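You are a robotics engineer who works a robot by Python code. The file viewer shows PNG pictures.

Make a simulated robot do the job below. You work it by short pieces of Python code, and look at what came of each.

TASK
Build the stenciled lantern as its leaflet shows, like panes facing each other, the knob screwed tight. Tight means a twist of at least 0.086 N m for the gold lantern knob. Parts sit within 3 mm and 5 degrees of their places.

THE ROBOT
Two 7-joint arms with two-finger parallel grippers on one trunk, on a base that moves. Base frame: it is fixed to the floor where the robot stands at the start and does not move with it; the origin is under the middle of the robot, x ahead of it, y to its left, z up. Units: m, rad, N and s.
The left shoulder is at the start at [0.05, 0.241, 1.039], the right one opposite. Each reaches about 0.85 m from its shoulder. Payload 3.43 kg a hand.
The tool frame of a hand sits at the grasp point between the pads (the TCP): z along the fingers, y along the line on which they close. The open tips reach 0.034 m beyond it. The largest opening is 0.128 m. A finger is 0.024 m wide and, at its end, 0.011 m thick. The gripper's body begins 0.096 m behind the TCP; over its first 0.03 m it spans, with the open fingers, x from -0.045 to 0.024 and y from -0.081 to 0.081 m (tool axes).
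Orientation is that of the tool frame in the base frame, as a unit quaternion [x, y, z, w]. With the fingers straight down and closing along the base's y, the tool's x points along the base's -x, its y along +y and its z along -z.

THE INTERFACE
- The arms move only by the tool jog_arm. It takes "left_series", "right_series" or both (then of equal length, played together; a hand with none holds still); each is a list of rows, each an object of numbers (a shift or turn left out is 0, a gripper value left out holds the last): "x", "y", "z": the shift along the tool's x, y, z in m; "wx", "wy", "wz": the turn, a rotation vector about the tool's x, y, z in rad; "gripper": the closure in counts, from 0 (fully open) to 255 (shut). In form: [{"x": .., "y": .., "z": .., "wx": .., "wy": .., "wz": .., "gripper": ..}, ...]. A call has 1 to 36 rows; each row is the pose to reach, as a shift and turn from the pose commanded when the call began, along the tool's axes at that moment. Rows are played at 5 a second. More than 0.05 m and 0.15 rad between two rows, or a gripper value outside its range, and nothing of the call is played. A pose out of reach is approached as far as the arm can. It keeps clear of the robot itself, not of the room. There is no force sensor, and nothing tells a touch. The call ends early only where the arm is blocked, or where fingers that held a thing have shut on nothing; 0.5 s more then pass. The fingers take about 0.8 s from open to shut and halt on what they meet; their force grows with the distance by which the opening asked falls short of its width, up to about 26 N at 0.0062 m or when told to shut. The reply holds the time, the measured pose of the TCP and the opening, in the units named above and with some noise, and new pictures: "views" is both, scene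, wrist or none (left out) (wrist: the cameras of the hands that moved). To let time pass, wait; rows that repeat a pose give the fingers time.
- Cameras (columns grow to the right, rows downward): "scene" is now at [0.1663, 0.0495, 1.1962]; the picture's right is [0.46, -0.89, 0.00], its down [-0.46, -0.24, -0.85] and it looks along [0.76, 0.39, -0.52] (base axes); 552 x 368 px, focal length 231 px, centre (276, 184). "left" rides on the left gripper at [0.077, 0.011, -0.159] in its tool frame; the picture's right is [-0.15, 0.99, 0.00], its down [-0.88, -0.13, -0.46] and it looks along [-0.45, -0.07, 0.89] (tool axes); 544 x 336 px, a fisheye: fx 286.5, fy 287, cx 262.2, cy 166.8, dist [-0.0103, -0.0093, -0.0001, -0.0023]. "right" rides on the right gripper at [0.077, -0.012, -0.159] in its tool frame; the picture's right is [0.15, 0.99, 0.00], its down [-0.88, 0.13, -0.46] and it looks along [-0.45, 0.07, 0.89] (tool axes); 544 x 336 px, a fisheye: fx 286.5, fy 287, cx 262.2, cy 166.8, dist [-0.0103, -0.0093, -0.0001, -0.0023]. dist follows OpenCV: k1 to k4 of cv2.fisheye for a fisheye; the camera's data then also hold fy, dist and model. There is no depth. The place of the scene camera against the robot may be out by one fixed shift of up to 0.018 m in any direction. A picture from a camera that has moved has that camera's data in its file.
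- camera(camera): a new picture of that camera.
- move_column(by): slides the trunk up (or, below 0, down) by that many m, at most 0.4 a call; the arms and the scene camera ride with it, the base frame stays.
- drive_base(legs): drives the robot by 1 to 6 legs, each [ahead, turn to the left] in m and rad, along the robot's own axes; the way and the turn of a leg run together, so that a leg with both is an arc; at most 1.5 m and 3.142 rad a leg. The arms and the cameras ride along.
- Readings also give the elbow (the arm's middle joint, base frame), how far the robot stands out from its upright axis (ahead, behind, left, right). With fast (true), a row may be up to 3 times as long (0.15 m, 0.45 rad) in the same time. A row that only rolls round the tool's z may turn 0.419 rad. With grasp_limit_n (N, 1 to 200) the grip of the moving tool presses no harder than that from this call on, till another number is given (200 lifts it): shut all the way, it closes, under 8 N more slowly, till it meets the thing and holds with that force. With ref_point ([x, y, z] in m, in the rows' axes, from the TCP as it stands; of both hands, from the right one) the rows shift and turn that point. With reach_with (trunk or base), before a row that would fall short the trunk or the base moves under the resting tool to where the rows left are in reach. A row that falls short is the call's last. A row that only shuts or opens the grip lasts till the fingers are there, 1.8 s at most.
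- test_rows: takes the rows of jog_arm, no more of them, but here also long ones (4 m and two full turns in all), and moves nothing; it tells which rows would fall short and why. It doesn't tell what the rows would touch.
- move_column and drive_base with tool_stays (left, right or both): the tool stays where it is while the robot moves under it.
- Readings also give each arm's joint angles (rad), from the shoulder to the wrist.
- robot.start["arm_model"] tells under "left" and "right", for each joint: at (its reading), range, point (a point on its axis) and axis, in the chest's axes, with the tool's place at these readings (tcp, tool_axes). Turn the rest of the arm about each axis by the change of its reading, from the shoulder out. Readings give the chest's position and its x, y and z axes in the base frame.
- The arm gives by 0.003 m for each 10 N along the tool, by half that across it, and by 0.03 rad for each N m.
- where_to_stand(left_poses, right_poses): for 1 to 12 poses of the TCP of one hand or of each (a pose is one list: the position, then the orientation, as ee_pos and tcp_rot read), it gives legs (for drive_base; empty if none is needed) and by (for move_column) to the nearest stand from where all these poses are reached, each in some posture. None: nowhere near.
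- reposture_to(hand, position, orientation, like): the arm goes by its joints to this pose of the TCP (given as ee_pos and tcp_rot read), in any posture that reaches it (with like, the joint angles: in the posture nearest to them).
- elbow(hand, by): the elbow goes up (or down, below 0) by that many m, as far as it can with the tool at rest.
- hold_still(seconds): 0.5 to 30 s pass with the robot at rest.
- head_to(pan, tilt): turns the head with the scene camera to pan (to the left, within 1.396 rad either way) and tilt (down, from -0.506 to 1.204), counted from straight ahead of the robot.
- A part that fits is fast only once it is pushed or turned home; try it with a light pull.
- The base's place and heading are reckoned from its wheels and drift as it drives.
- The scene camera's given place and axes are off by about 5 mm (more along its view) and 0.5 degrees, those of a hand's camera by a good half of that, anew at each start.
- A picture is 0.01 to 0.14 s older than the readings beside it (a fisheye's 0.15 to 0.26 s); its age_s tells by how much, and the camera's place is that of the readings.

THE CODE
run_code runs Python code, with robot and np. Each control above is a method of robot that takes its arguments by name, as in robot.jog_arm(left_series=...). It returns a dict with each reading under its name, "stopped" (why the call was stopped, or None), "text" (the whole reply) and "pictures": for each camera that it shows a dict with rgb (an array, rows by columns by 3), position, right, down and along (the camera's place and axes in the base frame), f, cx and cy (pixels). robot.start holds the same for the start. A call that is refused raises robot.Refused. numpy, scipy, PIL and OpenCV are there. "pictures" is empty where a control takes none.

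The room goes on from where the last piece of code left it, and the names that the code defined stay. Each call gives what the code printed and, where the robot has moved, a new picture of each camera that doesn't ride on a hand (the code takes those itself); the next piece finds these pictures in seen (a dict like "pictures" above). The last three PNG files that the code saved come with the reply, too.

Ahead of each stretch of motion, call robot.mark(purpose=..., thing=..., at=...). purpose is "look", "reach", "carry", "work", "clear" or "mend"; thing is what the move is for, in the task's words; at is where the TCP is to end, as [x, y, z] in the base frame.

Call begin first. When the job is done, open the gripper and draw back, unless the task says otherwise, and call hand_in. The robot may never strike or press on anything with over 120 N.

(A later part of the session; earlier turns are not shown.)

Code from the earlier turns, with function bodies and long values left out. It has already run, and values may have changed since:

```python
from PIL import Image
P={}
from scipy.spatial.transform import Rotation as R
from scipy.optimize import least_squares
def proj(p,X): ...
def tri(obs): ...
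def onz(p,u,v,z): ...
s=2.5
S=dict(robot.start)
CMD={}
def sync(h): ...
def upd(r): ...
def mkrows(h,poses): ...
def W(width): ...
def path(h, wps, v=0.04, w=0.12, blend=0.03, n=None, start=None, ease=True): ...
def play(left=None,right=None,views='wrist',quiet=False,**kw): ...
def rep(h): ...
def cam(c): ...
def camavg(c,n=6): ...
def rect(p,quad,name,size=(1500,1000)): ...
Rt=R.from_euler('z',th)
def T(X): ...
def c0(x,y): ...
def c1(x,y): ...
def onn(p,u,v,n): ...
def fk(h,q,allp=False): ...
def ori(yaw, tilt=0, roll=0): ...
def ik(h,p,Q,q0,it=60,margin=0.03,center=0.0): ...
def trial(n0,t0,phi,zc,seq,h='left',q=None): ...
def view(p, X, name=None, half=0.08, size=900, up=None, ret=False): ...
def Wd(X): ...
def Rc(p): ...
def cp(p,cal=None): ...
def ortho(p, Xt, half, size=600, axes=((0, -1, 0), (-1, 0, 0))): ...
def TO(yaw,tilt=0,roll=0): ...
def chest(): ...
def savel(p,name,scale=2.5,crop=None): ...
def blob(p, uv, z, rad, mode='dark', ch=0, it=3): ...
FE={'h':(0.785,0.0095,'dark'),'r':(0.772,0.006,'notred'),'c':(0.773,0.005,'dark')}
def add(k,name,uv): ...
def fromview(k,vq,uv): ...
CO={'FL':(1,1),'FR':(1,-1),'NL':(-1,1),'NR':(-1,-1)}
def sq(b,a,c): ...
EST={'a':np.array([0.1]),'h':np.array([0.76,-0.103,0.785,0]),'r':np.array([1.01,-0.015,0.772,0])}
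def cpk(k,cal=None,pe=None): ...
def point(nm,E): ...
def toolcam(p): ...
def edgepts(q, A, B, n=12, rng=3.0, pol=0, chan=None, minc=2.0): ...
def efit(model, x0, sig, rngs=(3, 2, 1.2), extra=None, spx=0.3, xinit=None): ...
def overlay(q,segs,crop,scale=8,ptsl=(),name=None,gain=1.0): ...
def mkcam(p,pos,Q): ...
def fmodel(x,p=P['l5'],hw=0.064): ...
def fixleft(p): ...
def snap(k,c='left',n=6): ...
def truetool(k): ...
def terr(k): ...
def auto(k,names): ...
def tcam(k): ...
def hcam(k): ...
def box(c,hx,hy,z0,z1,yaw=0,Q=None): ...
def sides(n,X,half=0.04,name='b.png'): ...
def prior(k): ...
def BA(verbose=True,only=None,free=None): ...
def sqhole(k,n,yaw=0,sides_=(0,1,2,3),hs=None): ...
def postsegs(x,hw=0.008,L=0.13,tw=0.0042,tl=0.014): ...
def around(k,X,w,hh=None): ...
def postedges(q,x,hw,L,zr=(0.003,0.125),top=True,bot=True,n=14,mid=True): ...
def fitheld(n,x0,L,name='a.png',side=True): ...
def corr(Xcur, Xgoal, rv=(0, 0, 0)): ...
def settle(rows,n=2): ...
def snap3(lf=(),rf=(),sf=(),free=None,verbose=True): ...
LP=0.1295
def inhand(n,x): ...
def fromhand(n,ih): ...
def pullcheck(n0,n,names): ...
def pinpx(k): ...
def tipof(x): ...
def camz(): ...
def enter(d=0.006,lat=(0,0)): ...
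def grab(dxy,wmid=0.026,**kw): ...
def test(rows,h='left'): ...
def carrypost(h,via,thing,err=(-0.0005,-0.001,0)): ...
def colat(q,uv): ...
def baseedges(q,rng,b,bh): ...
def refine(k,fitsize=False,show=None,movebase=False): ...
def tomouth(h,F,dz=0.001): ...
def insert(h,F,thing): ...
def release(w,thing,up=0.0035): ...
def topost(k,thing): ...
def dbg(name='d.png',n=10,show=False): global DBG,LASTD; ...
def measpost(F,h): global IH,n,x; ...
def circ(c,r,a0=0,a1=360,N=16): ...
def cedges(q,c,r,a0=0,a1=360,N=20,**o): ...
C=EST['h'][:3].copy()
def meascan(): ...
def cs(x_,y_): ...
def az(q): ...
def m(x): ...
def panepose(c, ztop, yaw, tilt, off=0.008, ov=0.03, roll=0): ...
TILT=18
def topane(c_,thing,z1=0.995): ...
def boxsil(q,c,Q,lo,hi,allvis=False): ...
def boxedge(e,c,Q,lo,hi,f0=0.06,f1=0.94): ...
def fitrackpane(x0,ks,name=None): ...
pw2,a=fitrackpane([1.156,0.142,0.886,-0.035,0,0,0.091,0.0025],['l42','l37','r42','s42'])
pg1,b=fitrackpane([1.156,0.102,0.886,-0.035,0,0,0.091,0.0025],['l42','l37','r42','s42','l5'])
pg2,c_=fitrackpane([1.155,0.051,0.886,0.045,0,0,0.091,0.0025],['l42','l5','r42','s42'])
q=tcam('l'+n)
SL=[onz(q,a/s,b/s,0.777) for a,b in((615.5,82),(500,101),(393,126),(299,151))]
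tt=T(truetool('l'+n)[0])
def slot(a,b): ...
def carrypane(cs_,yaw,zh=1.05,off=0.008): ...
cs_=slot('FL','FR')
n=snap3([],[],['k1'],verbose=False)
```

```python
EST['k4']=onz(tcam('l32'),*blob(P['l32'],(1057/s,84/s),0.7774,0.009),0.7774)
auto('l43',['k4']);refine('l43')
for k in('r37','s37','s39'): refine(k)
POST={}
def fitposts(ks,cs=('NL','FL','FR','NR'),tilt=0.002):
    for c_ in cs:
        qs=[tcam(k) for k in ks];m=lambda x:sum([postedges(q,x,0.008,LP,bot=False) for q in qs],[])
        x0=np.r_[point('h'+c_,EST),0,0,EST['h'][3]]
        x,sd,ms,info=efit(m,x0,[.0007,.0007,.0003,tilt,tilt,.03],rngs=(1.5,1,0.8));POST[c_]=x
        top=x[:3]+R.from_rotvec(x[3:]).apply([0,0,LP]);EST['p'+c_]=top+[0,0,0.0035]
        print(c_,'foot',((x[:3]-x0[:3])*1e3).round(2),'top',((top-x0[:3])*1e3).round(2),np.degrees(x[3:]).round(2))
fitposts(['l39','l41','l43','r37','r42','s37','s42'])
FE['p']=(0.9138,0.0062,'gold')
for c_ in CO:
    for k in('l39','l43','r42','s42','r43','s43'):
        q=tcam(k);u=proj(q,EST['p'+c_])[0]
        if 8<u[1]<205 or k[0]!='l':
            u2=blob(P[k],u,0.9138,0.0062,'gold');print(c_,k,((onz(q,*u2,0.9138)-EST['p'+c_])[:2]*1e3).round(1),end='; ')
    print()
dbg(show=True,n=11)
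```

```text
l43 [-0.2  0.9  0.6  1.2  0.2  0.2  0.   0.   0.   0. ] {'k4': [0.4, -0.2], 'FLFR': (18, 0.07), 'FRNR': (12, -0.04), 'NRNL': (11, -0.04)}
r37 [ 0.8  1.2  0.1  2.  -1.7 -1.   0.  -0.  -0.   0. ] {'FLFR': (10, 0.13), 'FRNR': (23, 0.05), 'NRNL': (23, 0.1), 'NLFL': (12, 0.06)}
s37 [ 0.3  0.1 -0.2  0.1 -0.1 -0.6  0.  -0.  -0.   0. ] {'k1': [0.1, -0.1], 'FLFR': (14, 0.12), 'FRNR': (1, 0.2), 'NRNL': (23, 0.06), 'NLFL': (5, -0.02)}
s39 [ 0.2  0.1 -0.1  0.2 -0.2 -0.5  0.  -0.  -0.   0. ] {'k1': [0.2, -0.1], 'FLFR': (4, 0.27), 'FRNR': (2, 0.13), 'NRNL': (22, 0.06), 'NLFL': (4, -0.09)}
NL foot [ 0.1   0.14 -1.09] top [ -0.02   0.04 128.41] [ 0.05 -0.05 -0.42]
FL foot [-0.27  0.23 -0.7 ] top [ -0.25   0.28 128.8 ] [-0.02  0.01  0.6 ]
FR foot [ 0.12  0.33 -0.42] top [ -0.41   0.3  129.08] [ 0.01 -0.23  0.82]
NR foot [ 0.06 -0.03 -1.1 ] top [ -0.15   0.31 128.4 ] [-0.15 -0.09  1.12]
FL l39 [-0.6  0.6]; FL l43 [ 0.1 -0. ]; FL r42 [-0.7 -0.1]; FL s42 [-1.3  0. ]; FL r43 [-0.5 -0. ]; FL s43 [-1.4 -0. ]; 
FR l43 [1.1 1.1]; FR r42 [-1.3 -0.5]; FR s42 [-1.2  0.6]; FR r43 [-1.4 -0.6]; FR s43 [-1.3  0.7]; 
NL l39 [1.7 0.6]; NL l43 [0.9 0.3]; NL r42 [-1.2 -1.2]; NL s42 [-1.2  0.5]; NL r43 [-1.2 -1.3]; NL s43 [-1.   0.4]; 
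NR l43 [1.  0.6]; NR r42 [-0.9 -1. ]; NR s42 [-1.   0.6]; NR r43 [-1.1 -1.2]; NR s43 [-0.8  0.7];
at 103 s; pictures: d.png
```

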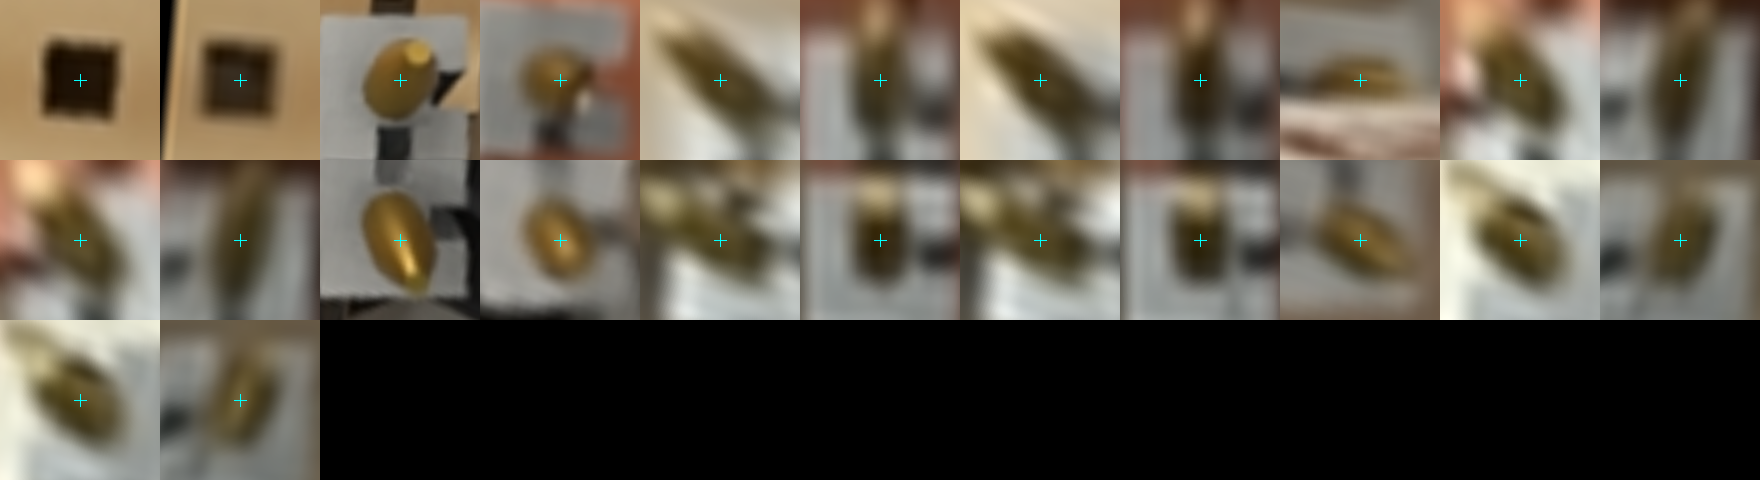

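```python
LP=0.1285
for c_ in CO:
    x_=POST[c_];top=x_[:3]+R.from_rotvec(x_[3:]).apply([0,0,0.09]);POST[c_]=np.r_[top[:2],C[2],0,0,x_[5]*0.5];EST['p'+c_]=np.r_[top[:2],0.912]
FE['p']=(0.912,0.0062,'gold')
def hit(o,X,bx,mg):
    c,Q,lo,hi=bx;o_=Q.inv().apply(o-c);d=Q.inv().apply(X-o);d=np.where(abs(d)<1e-9,1e-9,d)
    t1=(np.array(lo)-mg-o_)/d;t2=(np.array(hi)+mg-o_)/d;tn=np.minimum(t1,t2).max(1);tf=np.maximum(t1,t2).min(1)
    return (tn<tf)&(tf>0),tn
def handboxes(n):
    p,Q=truetool('l'+n);c=T(p);Q=Rt.inv()*Q;w=P['l'+n]['w']/2;o=[]
    for sg in(-1,1):
        for th_,z0,z1 in((0.011,0,0.034),(0.019,-0.1,0.002)):
            ys=sorted([sg*w,sg*(w+th_)]);o.append((c,Q,[-.012,ys[0],z0],[.012,ys[1],z1]))
    return o+[(c,Q,[-.045,-.081,-.16],[.024,.081,-.096]),(c,Q,[-.045,-.045,-.29],[.03,.045,-.16])]
def pertcam(q,e):
    q=dict(q);M=R.from_rotvec(e[3:]).as_matrix();q['position']=q['position']+e[:3]
    for a in('right','down','along'): q[a]=M@q[a]
    return q
def jfit(n,objs,x0,sig,rngs=(3,1.5,1.0),cams='lrs',csig=(0.0005,0.0012),occ=(),extra=None,top=(),spx=0.3):
    # objs(x)-> dict name: (c,Q,lo,hi)
    q0={c:tcam(c+n) for c in cams};nx=len(x0);x0=np.r_[x0,np.zeros(6*len(cams))];sig=np.r_[sig,np.tile(np.repeat(csig,3),len(cams))];x=x0.copy();hb=handboxes(n)+list(occ)
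    cs=lambda x:{c:pertcam(q0[c],x[nx+6*i:nx+6*i+6]) for i,c in enumerate(cams)}
    for rng in rngs:
        O=objs(x);Q_=cs(x);M=[]
        for c,q in Q_.items():
            for nm,bx in O.items():
                U=[];UV=[];NR=[];lo,hi=np.array(bx[2]),np.array(bx[3])
                for e in boxsil(q,*bx,allvis=nm in top):
                    L=(hi-lo)[e[0]]
                    if L<0.005 and c!='l': continue
                    N=1 if L<0.005 else (4 if L<0.02 else int(L/0.006));f0=0.5 if L<.005 else min(0.2,0.004/L)
                    A,B=boxedge(e,*bx,f0,1-f0+1e-3);fr,uv,nr=edgepts(q,A,B,n=N,rng=rng if nm[0]!='_' else min(rng,1.5))
                    if not len(fr): continue
                    X=A+fr[:,None]*(B-A);ok=np.ones(len(X),bool)
                    for b2 in hb+[b for k,b in O.items() if k!=nm and k!='_base']:
                        h_,tn=hit(q['position'],X,b2,0.0018);ok&=~(h_&(tn<1))
                    ok&=colat(q,uv).sum(1)>12
                    U+=list((bx[1].inv().apply(X[ok]-bx[0])-lo)/(hi-lo)) if ok.any() else [];UV+=list(uv[ok]);NR+=list(nr[ok])
                if U: M.append((c,nm,np.array(U),np.array(UV),np.array(NR)))
        def f(x):
            O=objs(x);Q_=cs(x);res=[]
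            for c,nm,U,UV,NR in M:
                c0,Q,lo,hi=O[nm];X=c0+Q.apply(np.array(lo)+U*(np.array(hi)-lo));res.append(((proj(Q_[c],X)-UV)*NR).sum(1)/spx)
            return np.concatenate(res+[(x-x0)/sig]+([extra(x,Q_)] if extra else []))
        r=least_squares(f,x,x_scale=sig,loss='soft_l1');x=r.x
    sd=np.sqrt(np.diag(np.linalg.pinv((r.jac*sig).T@(r.jac*sig))))*sig
    return x[:nx],sd[:nx],cs(x),M
def statics():
    O={'_'+c_:(POST[c_][:3],R.from_rotvec(POST[c_][3:]),[-.008,-.008,0],[.008,.008,LP]) for c_ in CO}
    O['_base']=(EST['h'][:3],R.from_euler('z',EST['h'][3]),[-.066,-.066,-.022],[.066,.066,0]);return O
PD=[0.0905,0.0025,0.125];OCC=[(C,R.identity(),[-.018,-.018,0],[.018,.018,.05])]
def panebox(x,yaw): return (x[:3],R.from_rotvec(x[3:6])*R.from_euler('z',yaw,degrees=True),[-x[6]/2,-x[7]/2,0],[x[6]/2,x[7]/2,x[8]])
def bsegs(bx,col=None):
    return [boxedge((ax,a,sa,b,sb),*bx,0,1)+((col,) if col else ()) for ax,(a,b) in enumerate(((1,2),(0,2),(0,1))) for sa in(0,1) for sb in(0,1)]
def fitpane(n,xi,yaw,ab,sig=None,name='a.png',rngs=(3,1.5,1.0)):
    sig=sig if sig is not None else [.002,.002,.002,.01,.01,.01,1e-5,1e-5,1e-5]
    x,sd,Q_,M=jfit(n,lambda x:dict(statics(),pane=panebox(x,yaw)),np.r_[xi[:6],PD],sig,occ=OCC,top=('_base',),rngs=rngs)
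    bx=panebox(x,yaw);A,B=[POST[c_][:3]+R.from_rotvec(POST[c_][3:]).apply([0,0,LP]) for c_ in ab];mid=(A+B)/2;d=(B-A)/np.linalg.norm(B-A);syaw=np.arctan2(d[1],d[0])
    rv=x[3:6]-[0,0,syaw-np.radians(yaw)]
    print('pane-slot mm',((x[:3]-mid)*1e3).round(2),'deg',np.degrees(rv).round(2),'dims',(x[6:]*1e3).round(2),'sd',(sd*1e3).round(2))
    ims=[]
    for c in 'lrs':
        q=Q_[c];sg=[boxedge(e,*bx,0,1) for e in boxsil(q,*bx)]+sum([[boxedge(e,*statics()['_'+k],0,1)+((255,255,0),) for e in boxsil(q,*statics()['_'+k])] for k in ab],[])
        u=proj(q,mid+[0,0,0.02])[0];cr=(228,0,288,120) if c=='l' else (int(u[0])-42,int(u[1])-60,int(u[0])+42,int(u[1])+60)
        ims.append(overlay(q,sg,cr,8,[m[3] for m in M if m[0]==c]))
    Image.fromarray(np.hstack(ims)).save(name);return x,mid,rv
def inhand(n,x,yaw=0):
    p,Q=truetool('l'+n);return Q.inv().apply(Wd(x[:3])-p),Q.inv()*Rt*R.from_rotvec(x[3:6])*R.from_euler('z',yaw,degrees=True)
def fromhand(n,ih,yaw=0):
    p,Q=truetool('l'+n);return np.r_[T(p+Q.apply(ih[0])),(Rt.inv()*Q*ih[1]*R.from_euler('z',-yaw,degrees=True)).as_rotvec()]
IH=inhand('42',np.array([1.1565,0.1812,0.762,0,0,0]));print(IH[0])
x,mid,rv=fitpane(n,fromhand(n,IH,-90),-90,('FL','FR'),[.002,.003,.004,.01,.01,.01,.001,.0005,.004],rngs=(4,2,1.2,1))
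print(inhand(n,x,-90)[0],np.degrees((inhand(n,x,-90)[1]*IH[1].inv()).as_rotvec()))
```

```text
[ 0.0396 -0.0002  0.1209]
pane-slot mm [-1.71 -2.71 18.63] deg [ 0.02  0.15 -0.49] dims [ 90.22   2.82 124.3 ] sd [0.1  0.17 0.29 2.11 1.23 2.17 0.19 0.18 0.36]
[ 0.0401 -0.0002  0.1201] [-0.0891  0.0846  0.1185]
at 103 s; pictures: a.png
```

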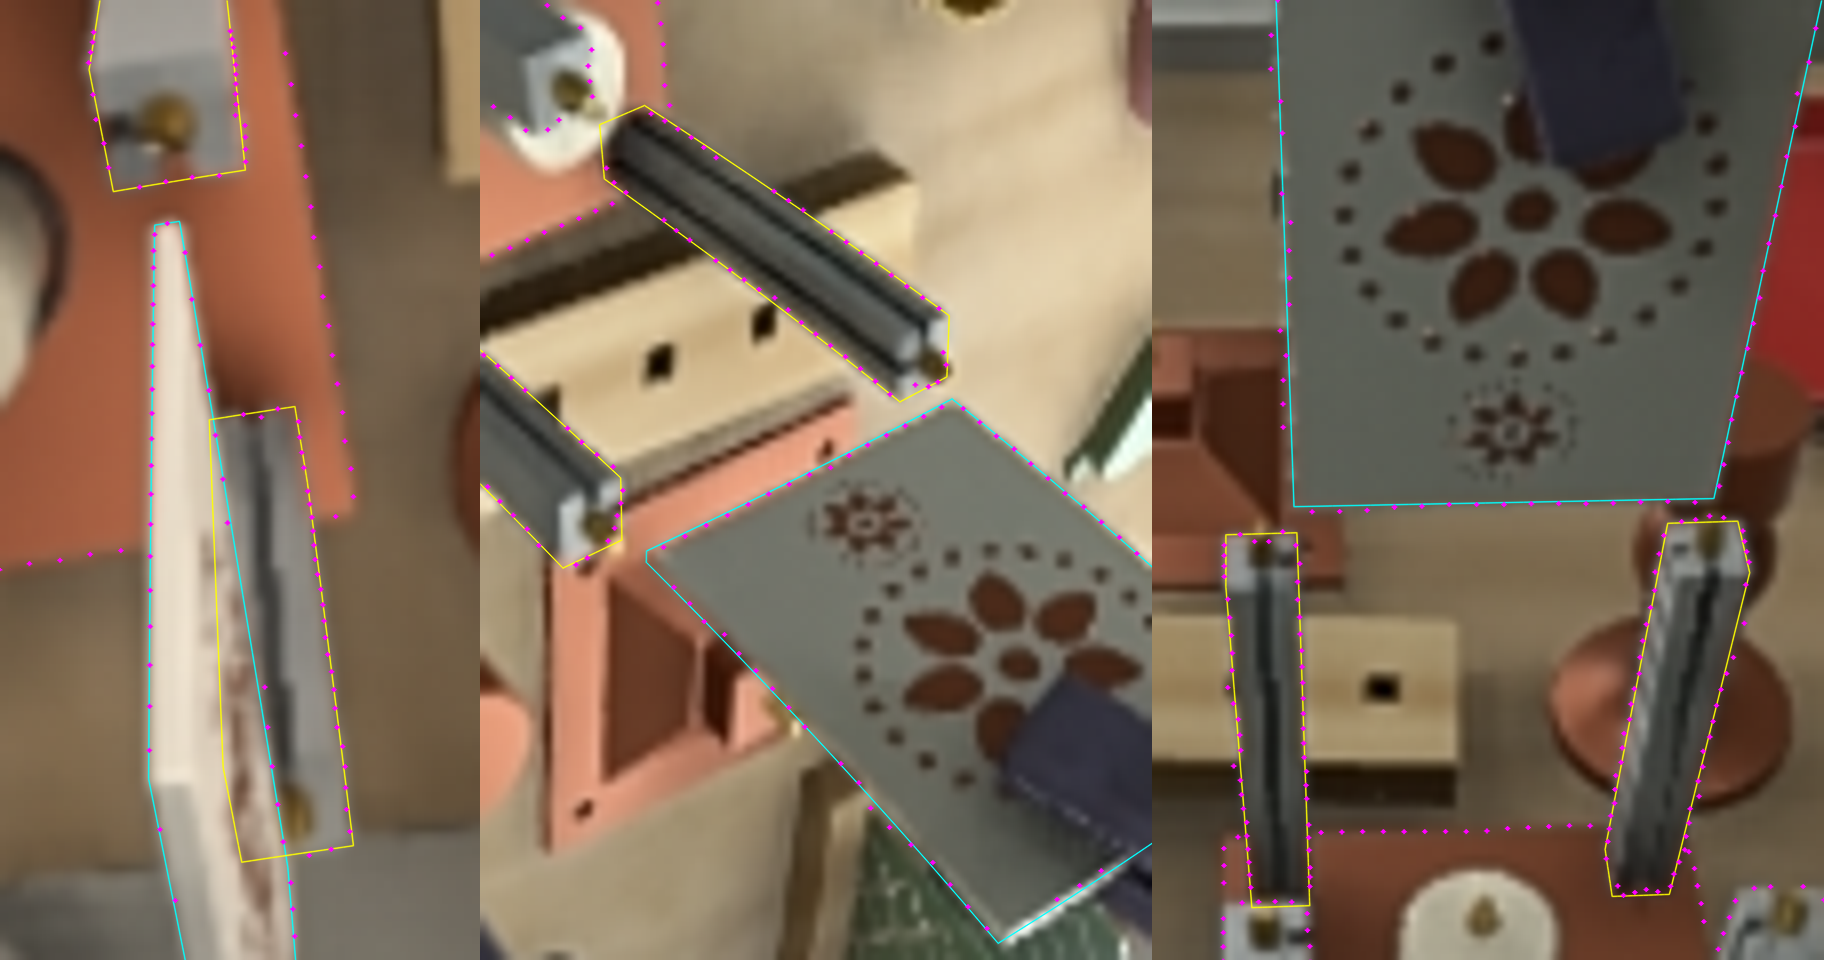

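```python
PD=[0.0903,0.0027,0.1243]
def quietrefine(k):
    import io,contextlib
    with contextlib.redirect_stdout(io.StringIO()): return refine(k)
def measpane(yaw,ab,F=([],[],[]),first=False):
    global n,x,mid,rv,IH
    n=snap3(*F,verbose=False)
    for c in 'lrs': quietrefine(c+n)
    if first: x,mid,rv=fitpane(n,fromhand(n,IH,yaw),yaw,ab,[.003,.003,.003,.01,.01,.01,1e-5,1e-5,1e-5],rngs=(4,2,1.2,1))
    else: x,mid,rv=fitpane(n,fromhand(n,IH,yaw),yaw,ab,[.0007,.0007,.0007,.003,.003,.003,1e-5,1e-5,1e-5],rngs=(2,1.2,1))
    IH=inhand(n,x,yaw)
def stepto(dz,gain=1.0,rot=True,nrow=None,st=2):
    g=np.r_[x[:2]+gain*(mid[:2]-x[:2]),mid[2]+dz];r_=-np.where(abs(rv)>np.radians([0.4,0.4,0.15]),rv,0)*gain if rot else np.zeros(3)
    play(left=settle(path('left',[corr(x[:3],g,r_)],v=0.005,n=nrow),st),quiet=True)
IH=inhand(n,x,-90);ab=('FL','FR')
stepto(0.005);measpane(-90,ab)
```

```text
l44 true TCP [ 0.8099 -0.1084  1.041 ] true-cmd mm [-1.4 -2.1 -0.4] deg [-0.05  0.16 -0.25] | ee-cmd [ 0.  -0.5 -1. ] camtool-cmd [-1.4 -2.1 -0.4] [-0.05  0.16 -0.25]
pane-slot mm [-0.78  0.53  4.06] deg [0.06 0.01 0.04] dims [ 90.3   2.7 124.3] sd [0.09 0.16 0.2  1.84 1.05 1.4  0.01 0.01 0.01]
at 105 s; pictures: scene, a.png
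```

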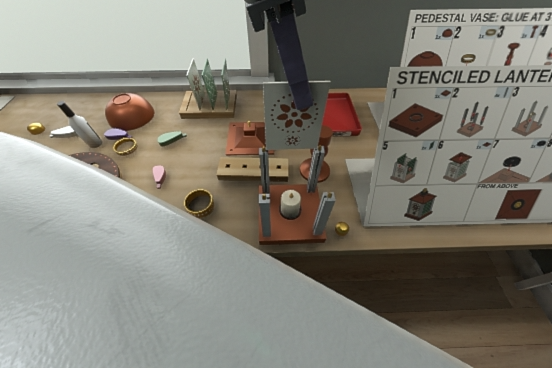

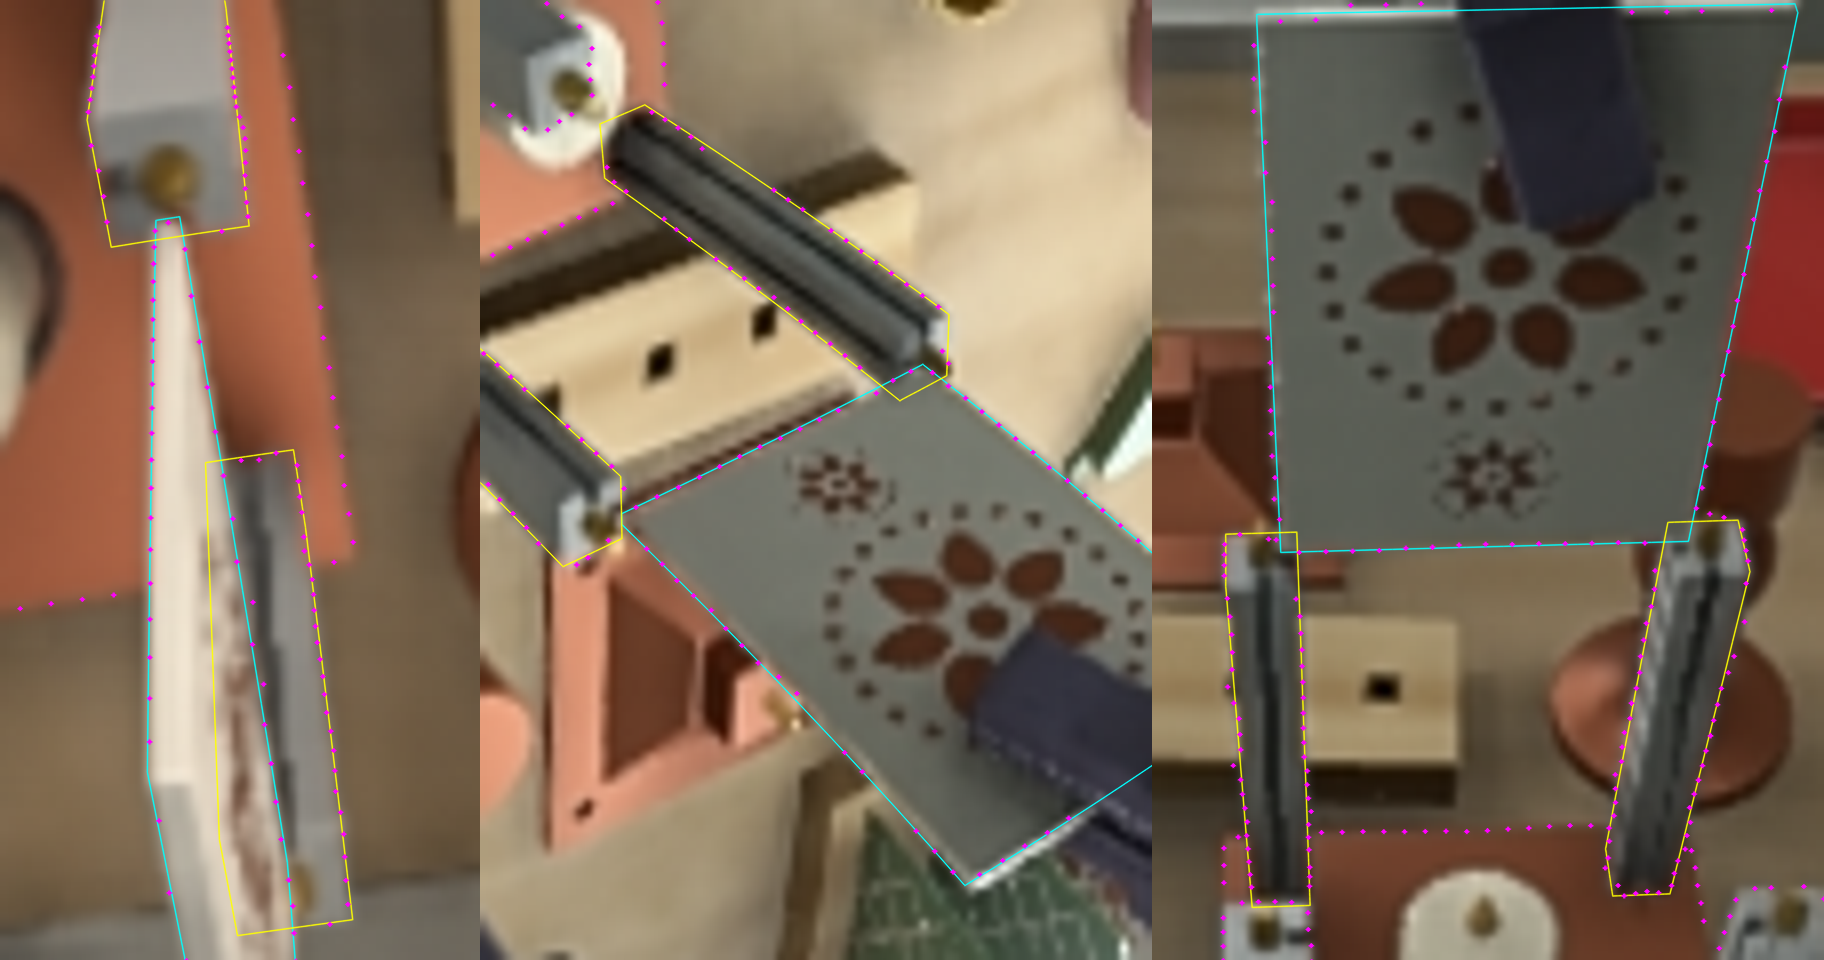

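```python
stepto(0.0012,gain=0.8,nrow=2,st=1);measpane(-90,ab)
```

```text
l45 true TCP [ 0.8108 -0.1068  1.0373] true-cmd mm [-1.  -0.1 -1.3] deg [-0.04  0.19 -0.19] | ee-cmd [-0.8 -0.3 -1.1] camtool-cmd [-1.  -0.1 -1.3] [-0.04  0.19 -0.19]
pane-slot mm [0.12 0.19 2.5 ] deg [-0.02  0.13  0.07] dims [ 90.3   2.7 124.3] sd [0.09 0.16 0.2  1.84 0.99 1.41 0.01 0.01 0.01]
at 106 s; pictures: scene, a.png
```

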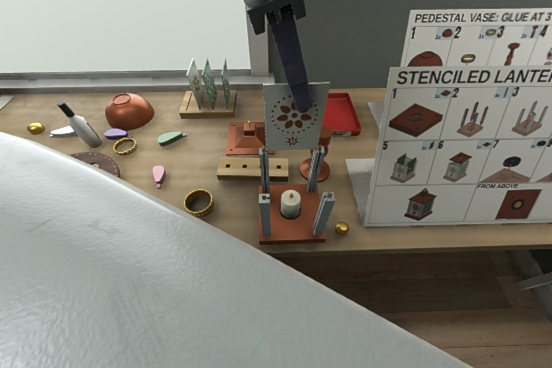

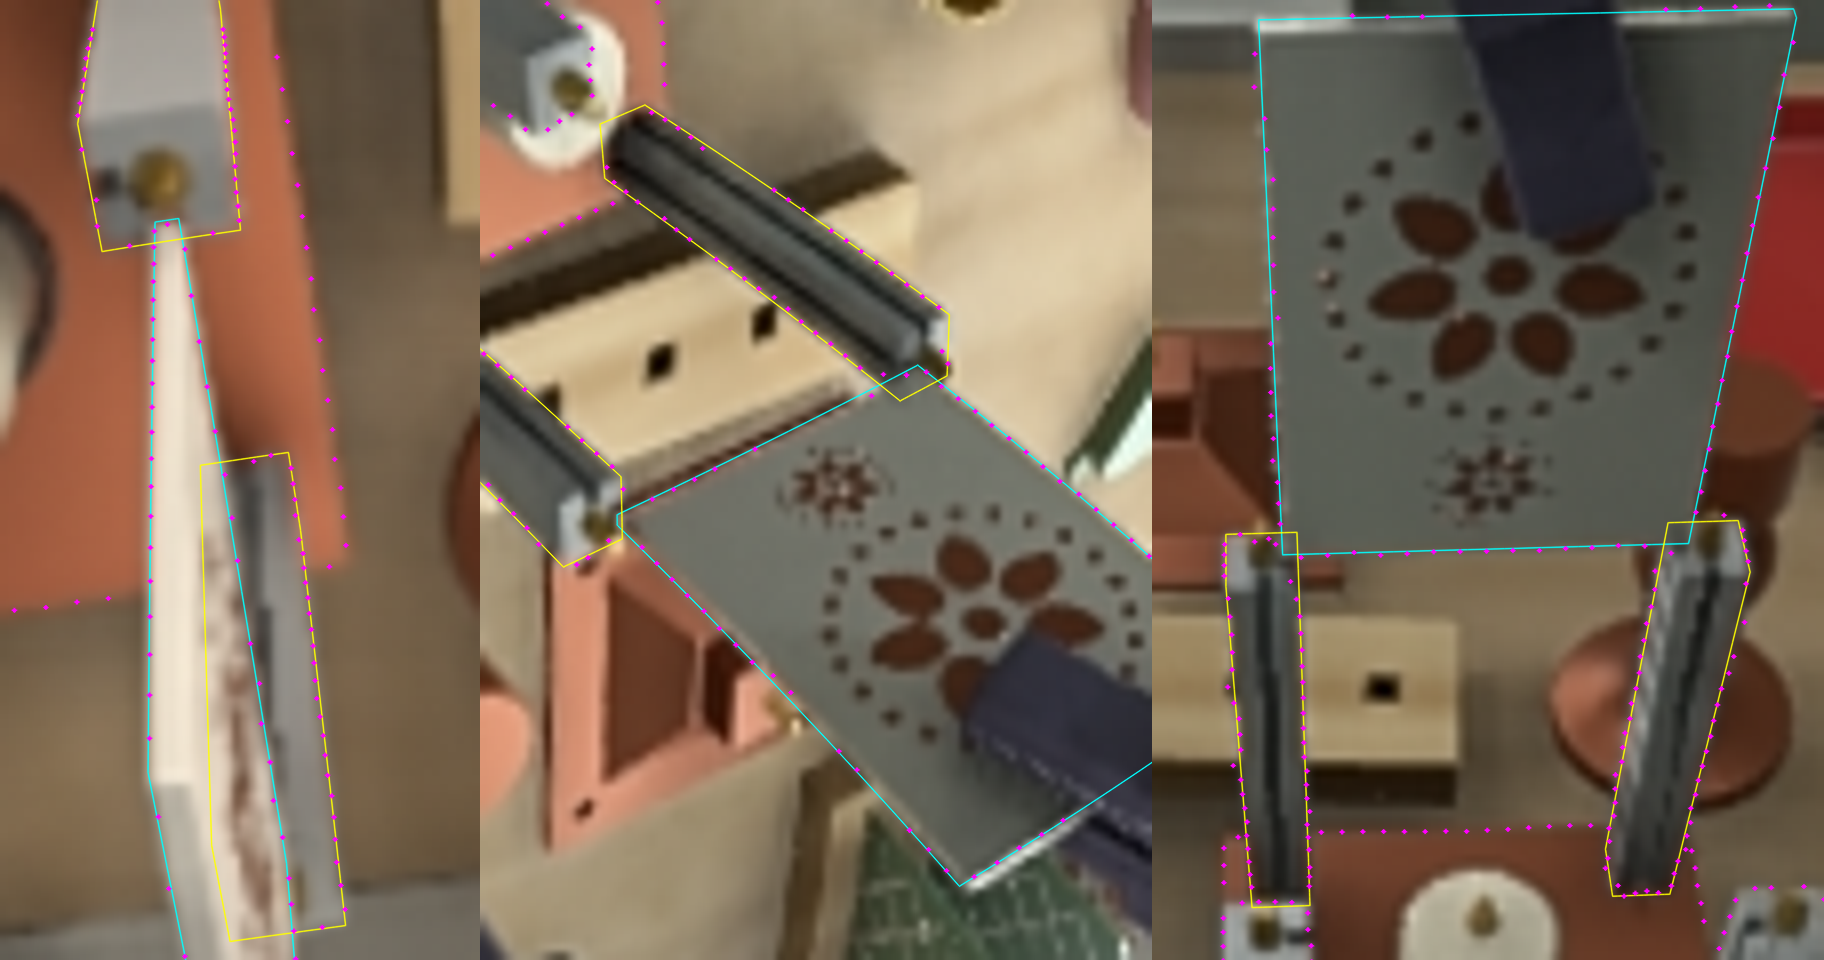

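```python
stepto(-0.004,gain=0,rot=False,nrow=3,st=1);measpane(-90,ab)
```

```text
l46 true TCP [ 0.8111 -0.1082  1.0316] true-cmd mm [-0.8 -1.5 -0.5] deg [-0.05  0.14 -0.23] | ee-cmd [ 1.  -1.3  1. ] camtool-cmd [-0.8 -1.5 -0.5] [-0.05  0.14 -0.23]
pane-slot mm [ 0.99  0.26 -3.67] deg [-0.01 -0.    0.05] dims [ 90.3   2.7 124.3] sd [0.09 0.17 0.22 2.02 1.04 1.52 0.01 0.01 0.01]
at 106 s; pictures: scene, a.png
```

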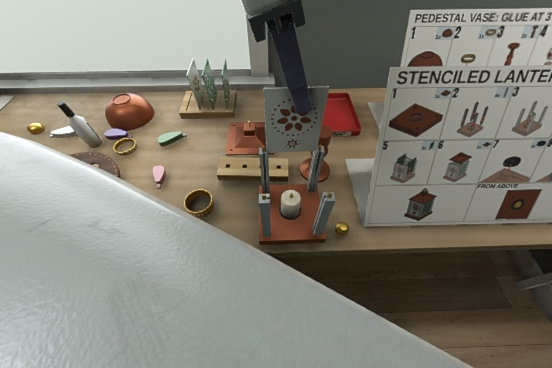

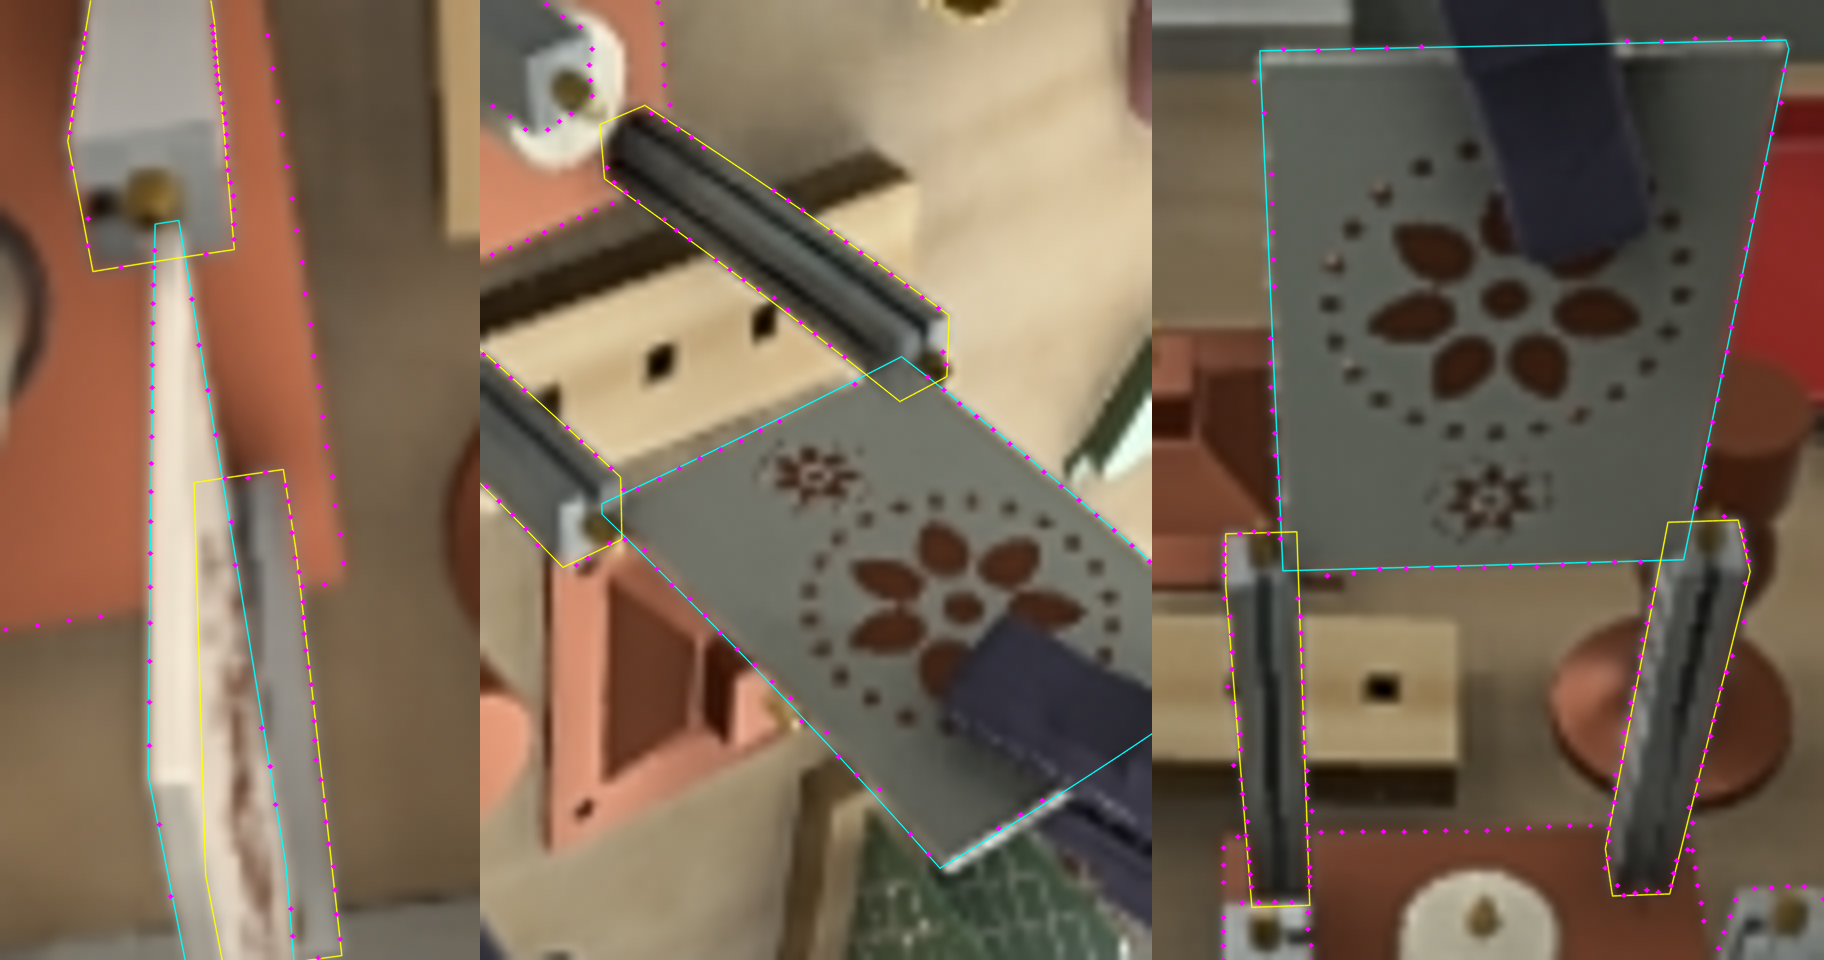

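```python
def slidedown(yaw,ab,thing):
    robot.mark(purpose='work',thing=thing,at=corr(x[:3],np.r_[mid[:2],C[2]])[0].tolist())
    g1=corr(x[:3],mid+[0,0,-0.015]);g2=corr(x[:3],mid+[0,0,-0.075])
    play(left=settle(path('left',[g1,g2],v=0.014,blend=0.005),1),quiet=True);measpane(yaw,ab)
    if x[2]-mid[2]>-0.069: print('BLOCKED');return False
    g1=corr(x[:3],mid+[0,0,-0.09]);g2=corr(x[:3],mid+[0,0,-LP-0.002])
    play(left=settle(path('left',[g1,g2],v=0.011,blend=0.005),2));measpane(yaw,ab);print('bottom above base mm',(x[2]-C[2])*1e3);return True
slidedown(-90,ab,'first white pane');savel(P['l'+n],'b.png')
```

```text
l47 true TCP [ 0.8092 -0.1065  0.9605] true-cmd mm [-1.7  0.4 -0.3] deg [-0.03  0.11 -0.2 ] | ee-cmd [-0.7  0.3 -0.9] camtool-cmd [-1.7  0.4 -0.3] [-0.03  0.11 -0.2 ]
pane-slot mm [ -0.35   1.06 -74.85] deg [-0.08  0.05 -0.3 ] dims [ 90.3   2.7 124.3] sd [0.14 0.3  0.24 2.56 1.63 3.06 0.01 0.01 0.01]
left t 110.6 pos [0.7569, 0.312, 0.9077] err mm [ 0.5 -0.4  2.6] rot err deg [-0.08  0.14 -0.16] w 0.0016 q [1.892, 0.974, -1.819, 2.154, 1.693, -1.178, 0.131] chest [0.3461, 0.1581, 1.0977]
l48 true TCP [ 0.8109 -0.1098  0.9072] true-cmd mm [-0.4 -1.8  2.1] deg [ 0.    0.12 -0.22] | ee-cmd [ 0.2 -0.6  2.6] camtool-cmd [-0.4 -1.8  2.1] [ 0.    0.12 -0.22]
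pane-slot mm [   1.5    -0.81 -130.17] deg [ 0.05 -0.58 -0.22] dims [ 90.3   2.7 124.3] sd [0.33 0.7  0.37 2.92 2.8  2.87 0.01 0.01 0.01]
bottom above base mm -1.6742571311331167
at 111 s; pictures: scene, a.png, b.png
```

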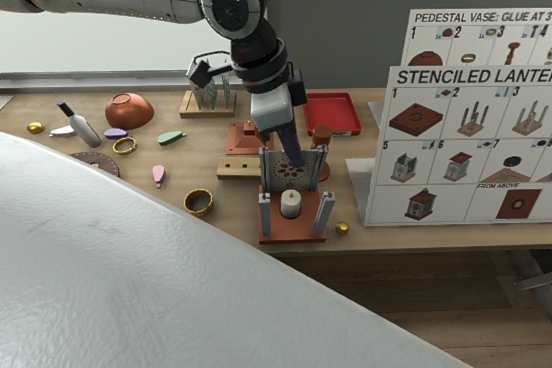

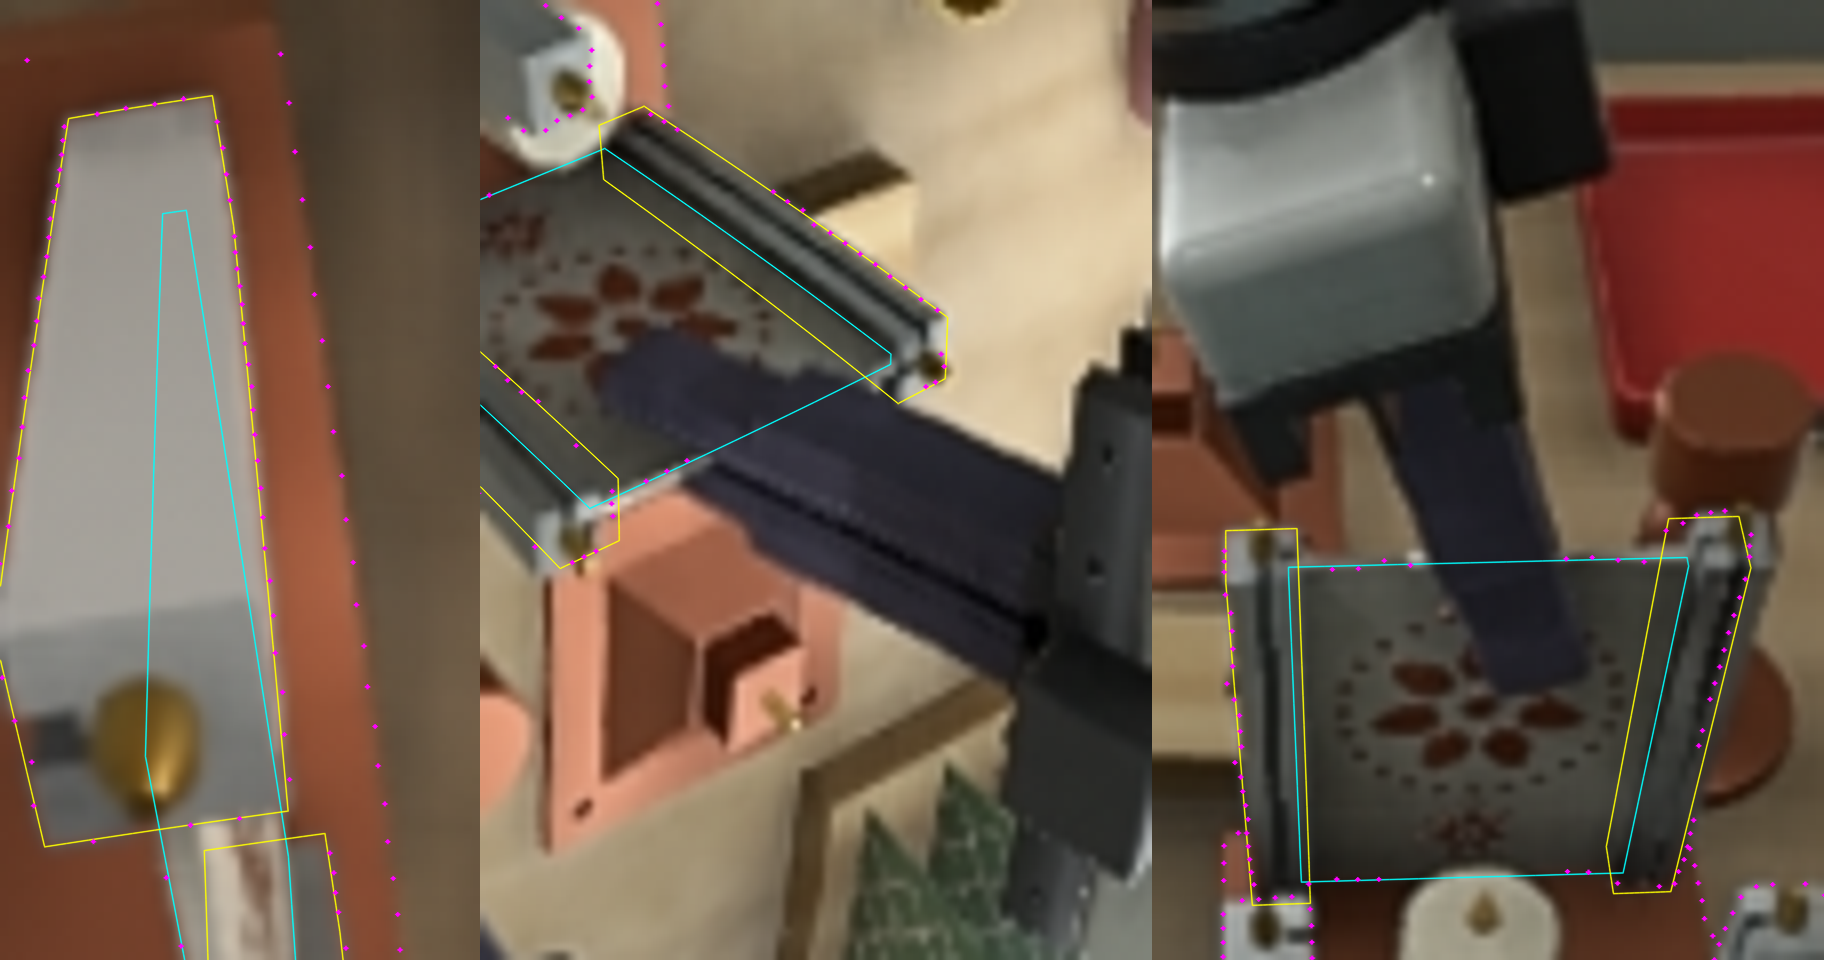

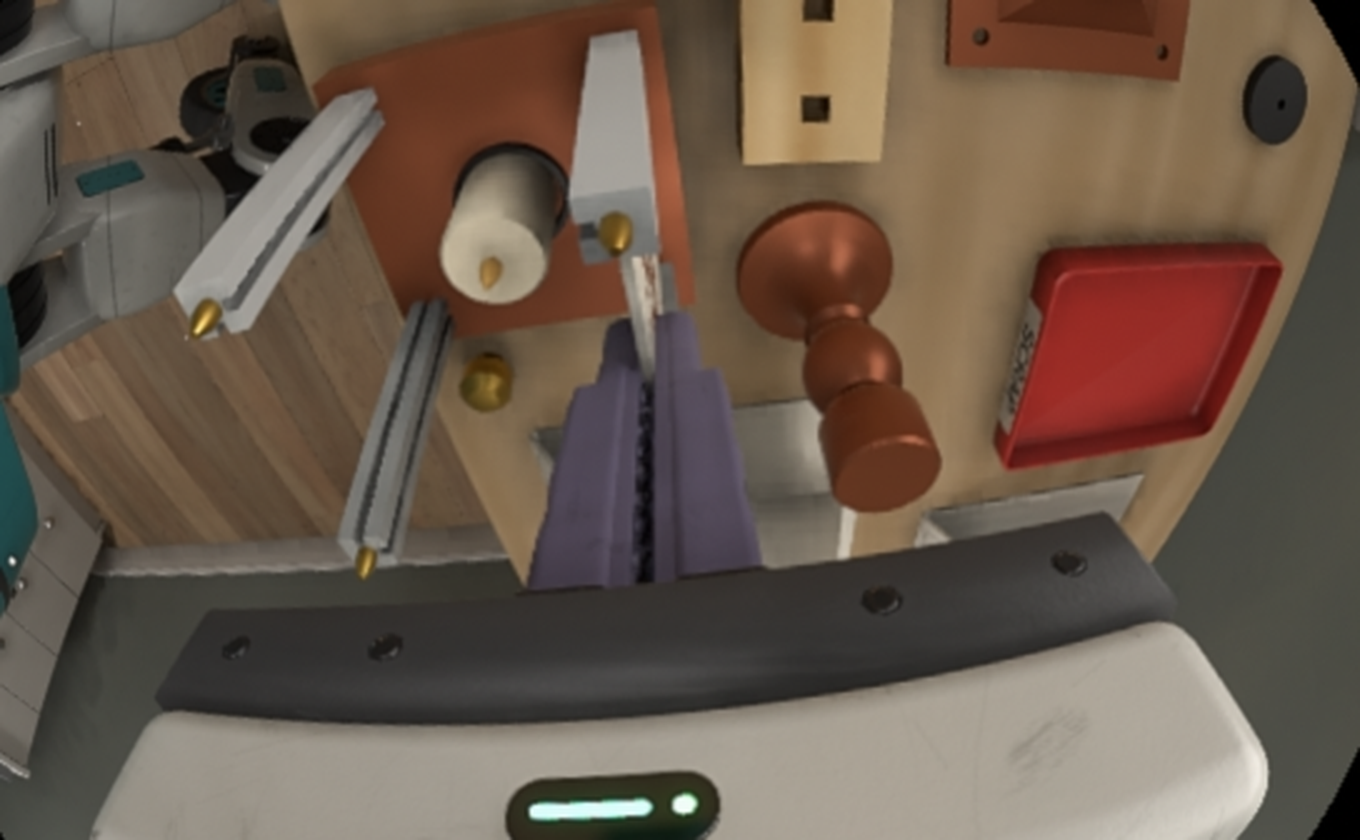

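```python
PANES={}
def fitlean(n,cs,extra_occ=(),init=None,name=None,cams='lrs'):
    cs=list(cs);x0=np.concatenate([np.r_[POST[c_][:2],POST[c_][3:]] for c_ in cs]) if init is None else np.array(init)
    def objs(x):
        O=statics()
        for i,c_ in enumerate(cs):
            v=x[5*i:5*i+5];b=O.pop('_'+c_);O[c_]=(np.r_[v[:2],C[2]],R.from_rotvec(v[2:]),b[2],b[3])
        return O
    x,sd,Q_,M=jfit(n,objs,x0,np.tile([.0005,.0005,.02,.02,.02],len(cs)),occ=OCC+list(PANES.values())+list(extra_occ),top=('_base',*cs),rngs=(2,1.5,1),cams=cams)
    out={}
    for i,c_ in enumerate(cs):
        v=x[5*i:5*i+5];out[c_]=np.r_[v[:2],C[2],v[2:]];top=out[c_][:3]+R.from_rotvec(v[2:]).apply([0,0,LP]);h_=point('h'+c_,EST)
        print(c_,'foot',((v[:2]-h_[:2])*1e3).round(1),'top',((top-h_)[:2]*1e3).round(1),'deg',np.degrees(v[2:]).round(1))
    if name:
        O=objs(x);ims=[]
        for c in 'rs':
            q=Q_[c];sg=sum([[boxedge(e,*O[k],0,1) for e in boxsil(q,*O[k])] for k in cs],[]);u=proj(q,C+[0,0,.07])[0]
            ims.append(overlay(q,sg,(u[0]//1-65,u[1]//1-65,u[0]//1+65,u[1]//1+65),7,[m[3] for m in M if m[0]==c],gain=1.3))
        Image.fromarray(np.hstack(ims)).save(name)
    return out
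pb=panebox(x,-90)
o=fitlean('47',['FL','FR'],[(pb[0]+[0,0,.055],)+pb[1:]])
o=fitlean(n,['FL','FR'],[pb],init=np.r_[POST['FL'][:2],0,0,0,POST['FR'][:2],0.03,0.005,0],name='a.png')
def pinsl(n,cs):
    q=tcam('l'+n)
    for c_ in cs: u=blob(P['l'+n],proj(q,EST['p'+c_])[0],0.912,0.0062,'gold');print(c_,((onz(q,*u,0.912)-point('h'+c_,EST))[:2]*1e3).round(1),end='; ')
IH45=inhand('45',np.r_[mid+[0.00012,0.00019,0.0025],0,0,0],-90)
for k in('46','47','48'): xx=fromhand(k,IH45,-90);print(k,((xx[:3]-mid)*1e3).round(1),np.degrees(xx[3:]).round(2))
sides(n,point('hFR',EST)+[0,0.02,0.07],0.07)
```

```text
FL foot [-0.3  0.2] top [-0.1  0.3] deg [-0.   0.1 -0.9]
FR foot [-0.1  0.2] top [-0.5  0.2] deg [ 0.  -0.2  0.1]
FL foot [-0.1  0.4] top [0.1 0.3] deg [0.  0.1 1. ]
FR foot [0.2 0.1] top [ 0.6 -5.8] deg [ 2.6  0.2 -0. ]
46 [ 1.1 -0.1 -4.2] [ 0.14 -0.09  0.03]
47 [ -0.6   0.6 -75.3] [ 0.06 -0.15  0.05]
48 [   0.8   -1.3 -129. ] [ 0.18 -0.12  0.1 ]
at 111 s; pictures: a.png, b.png
```

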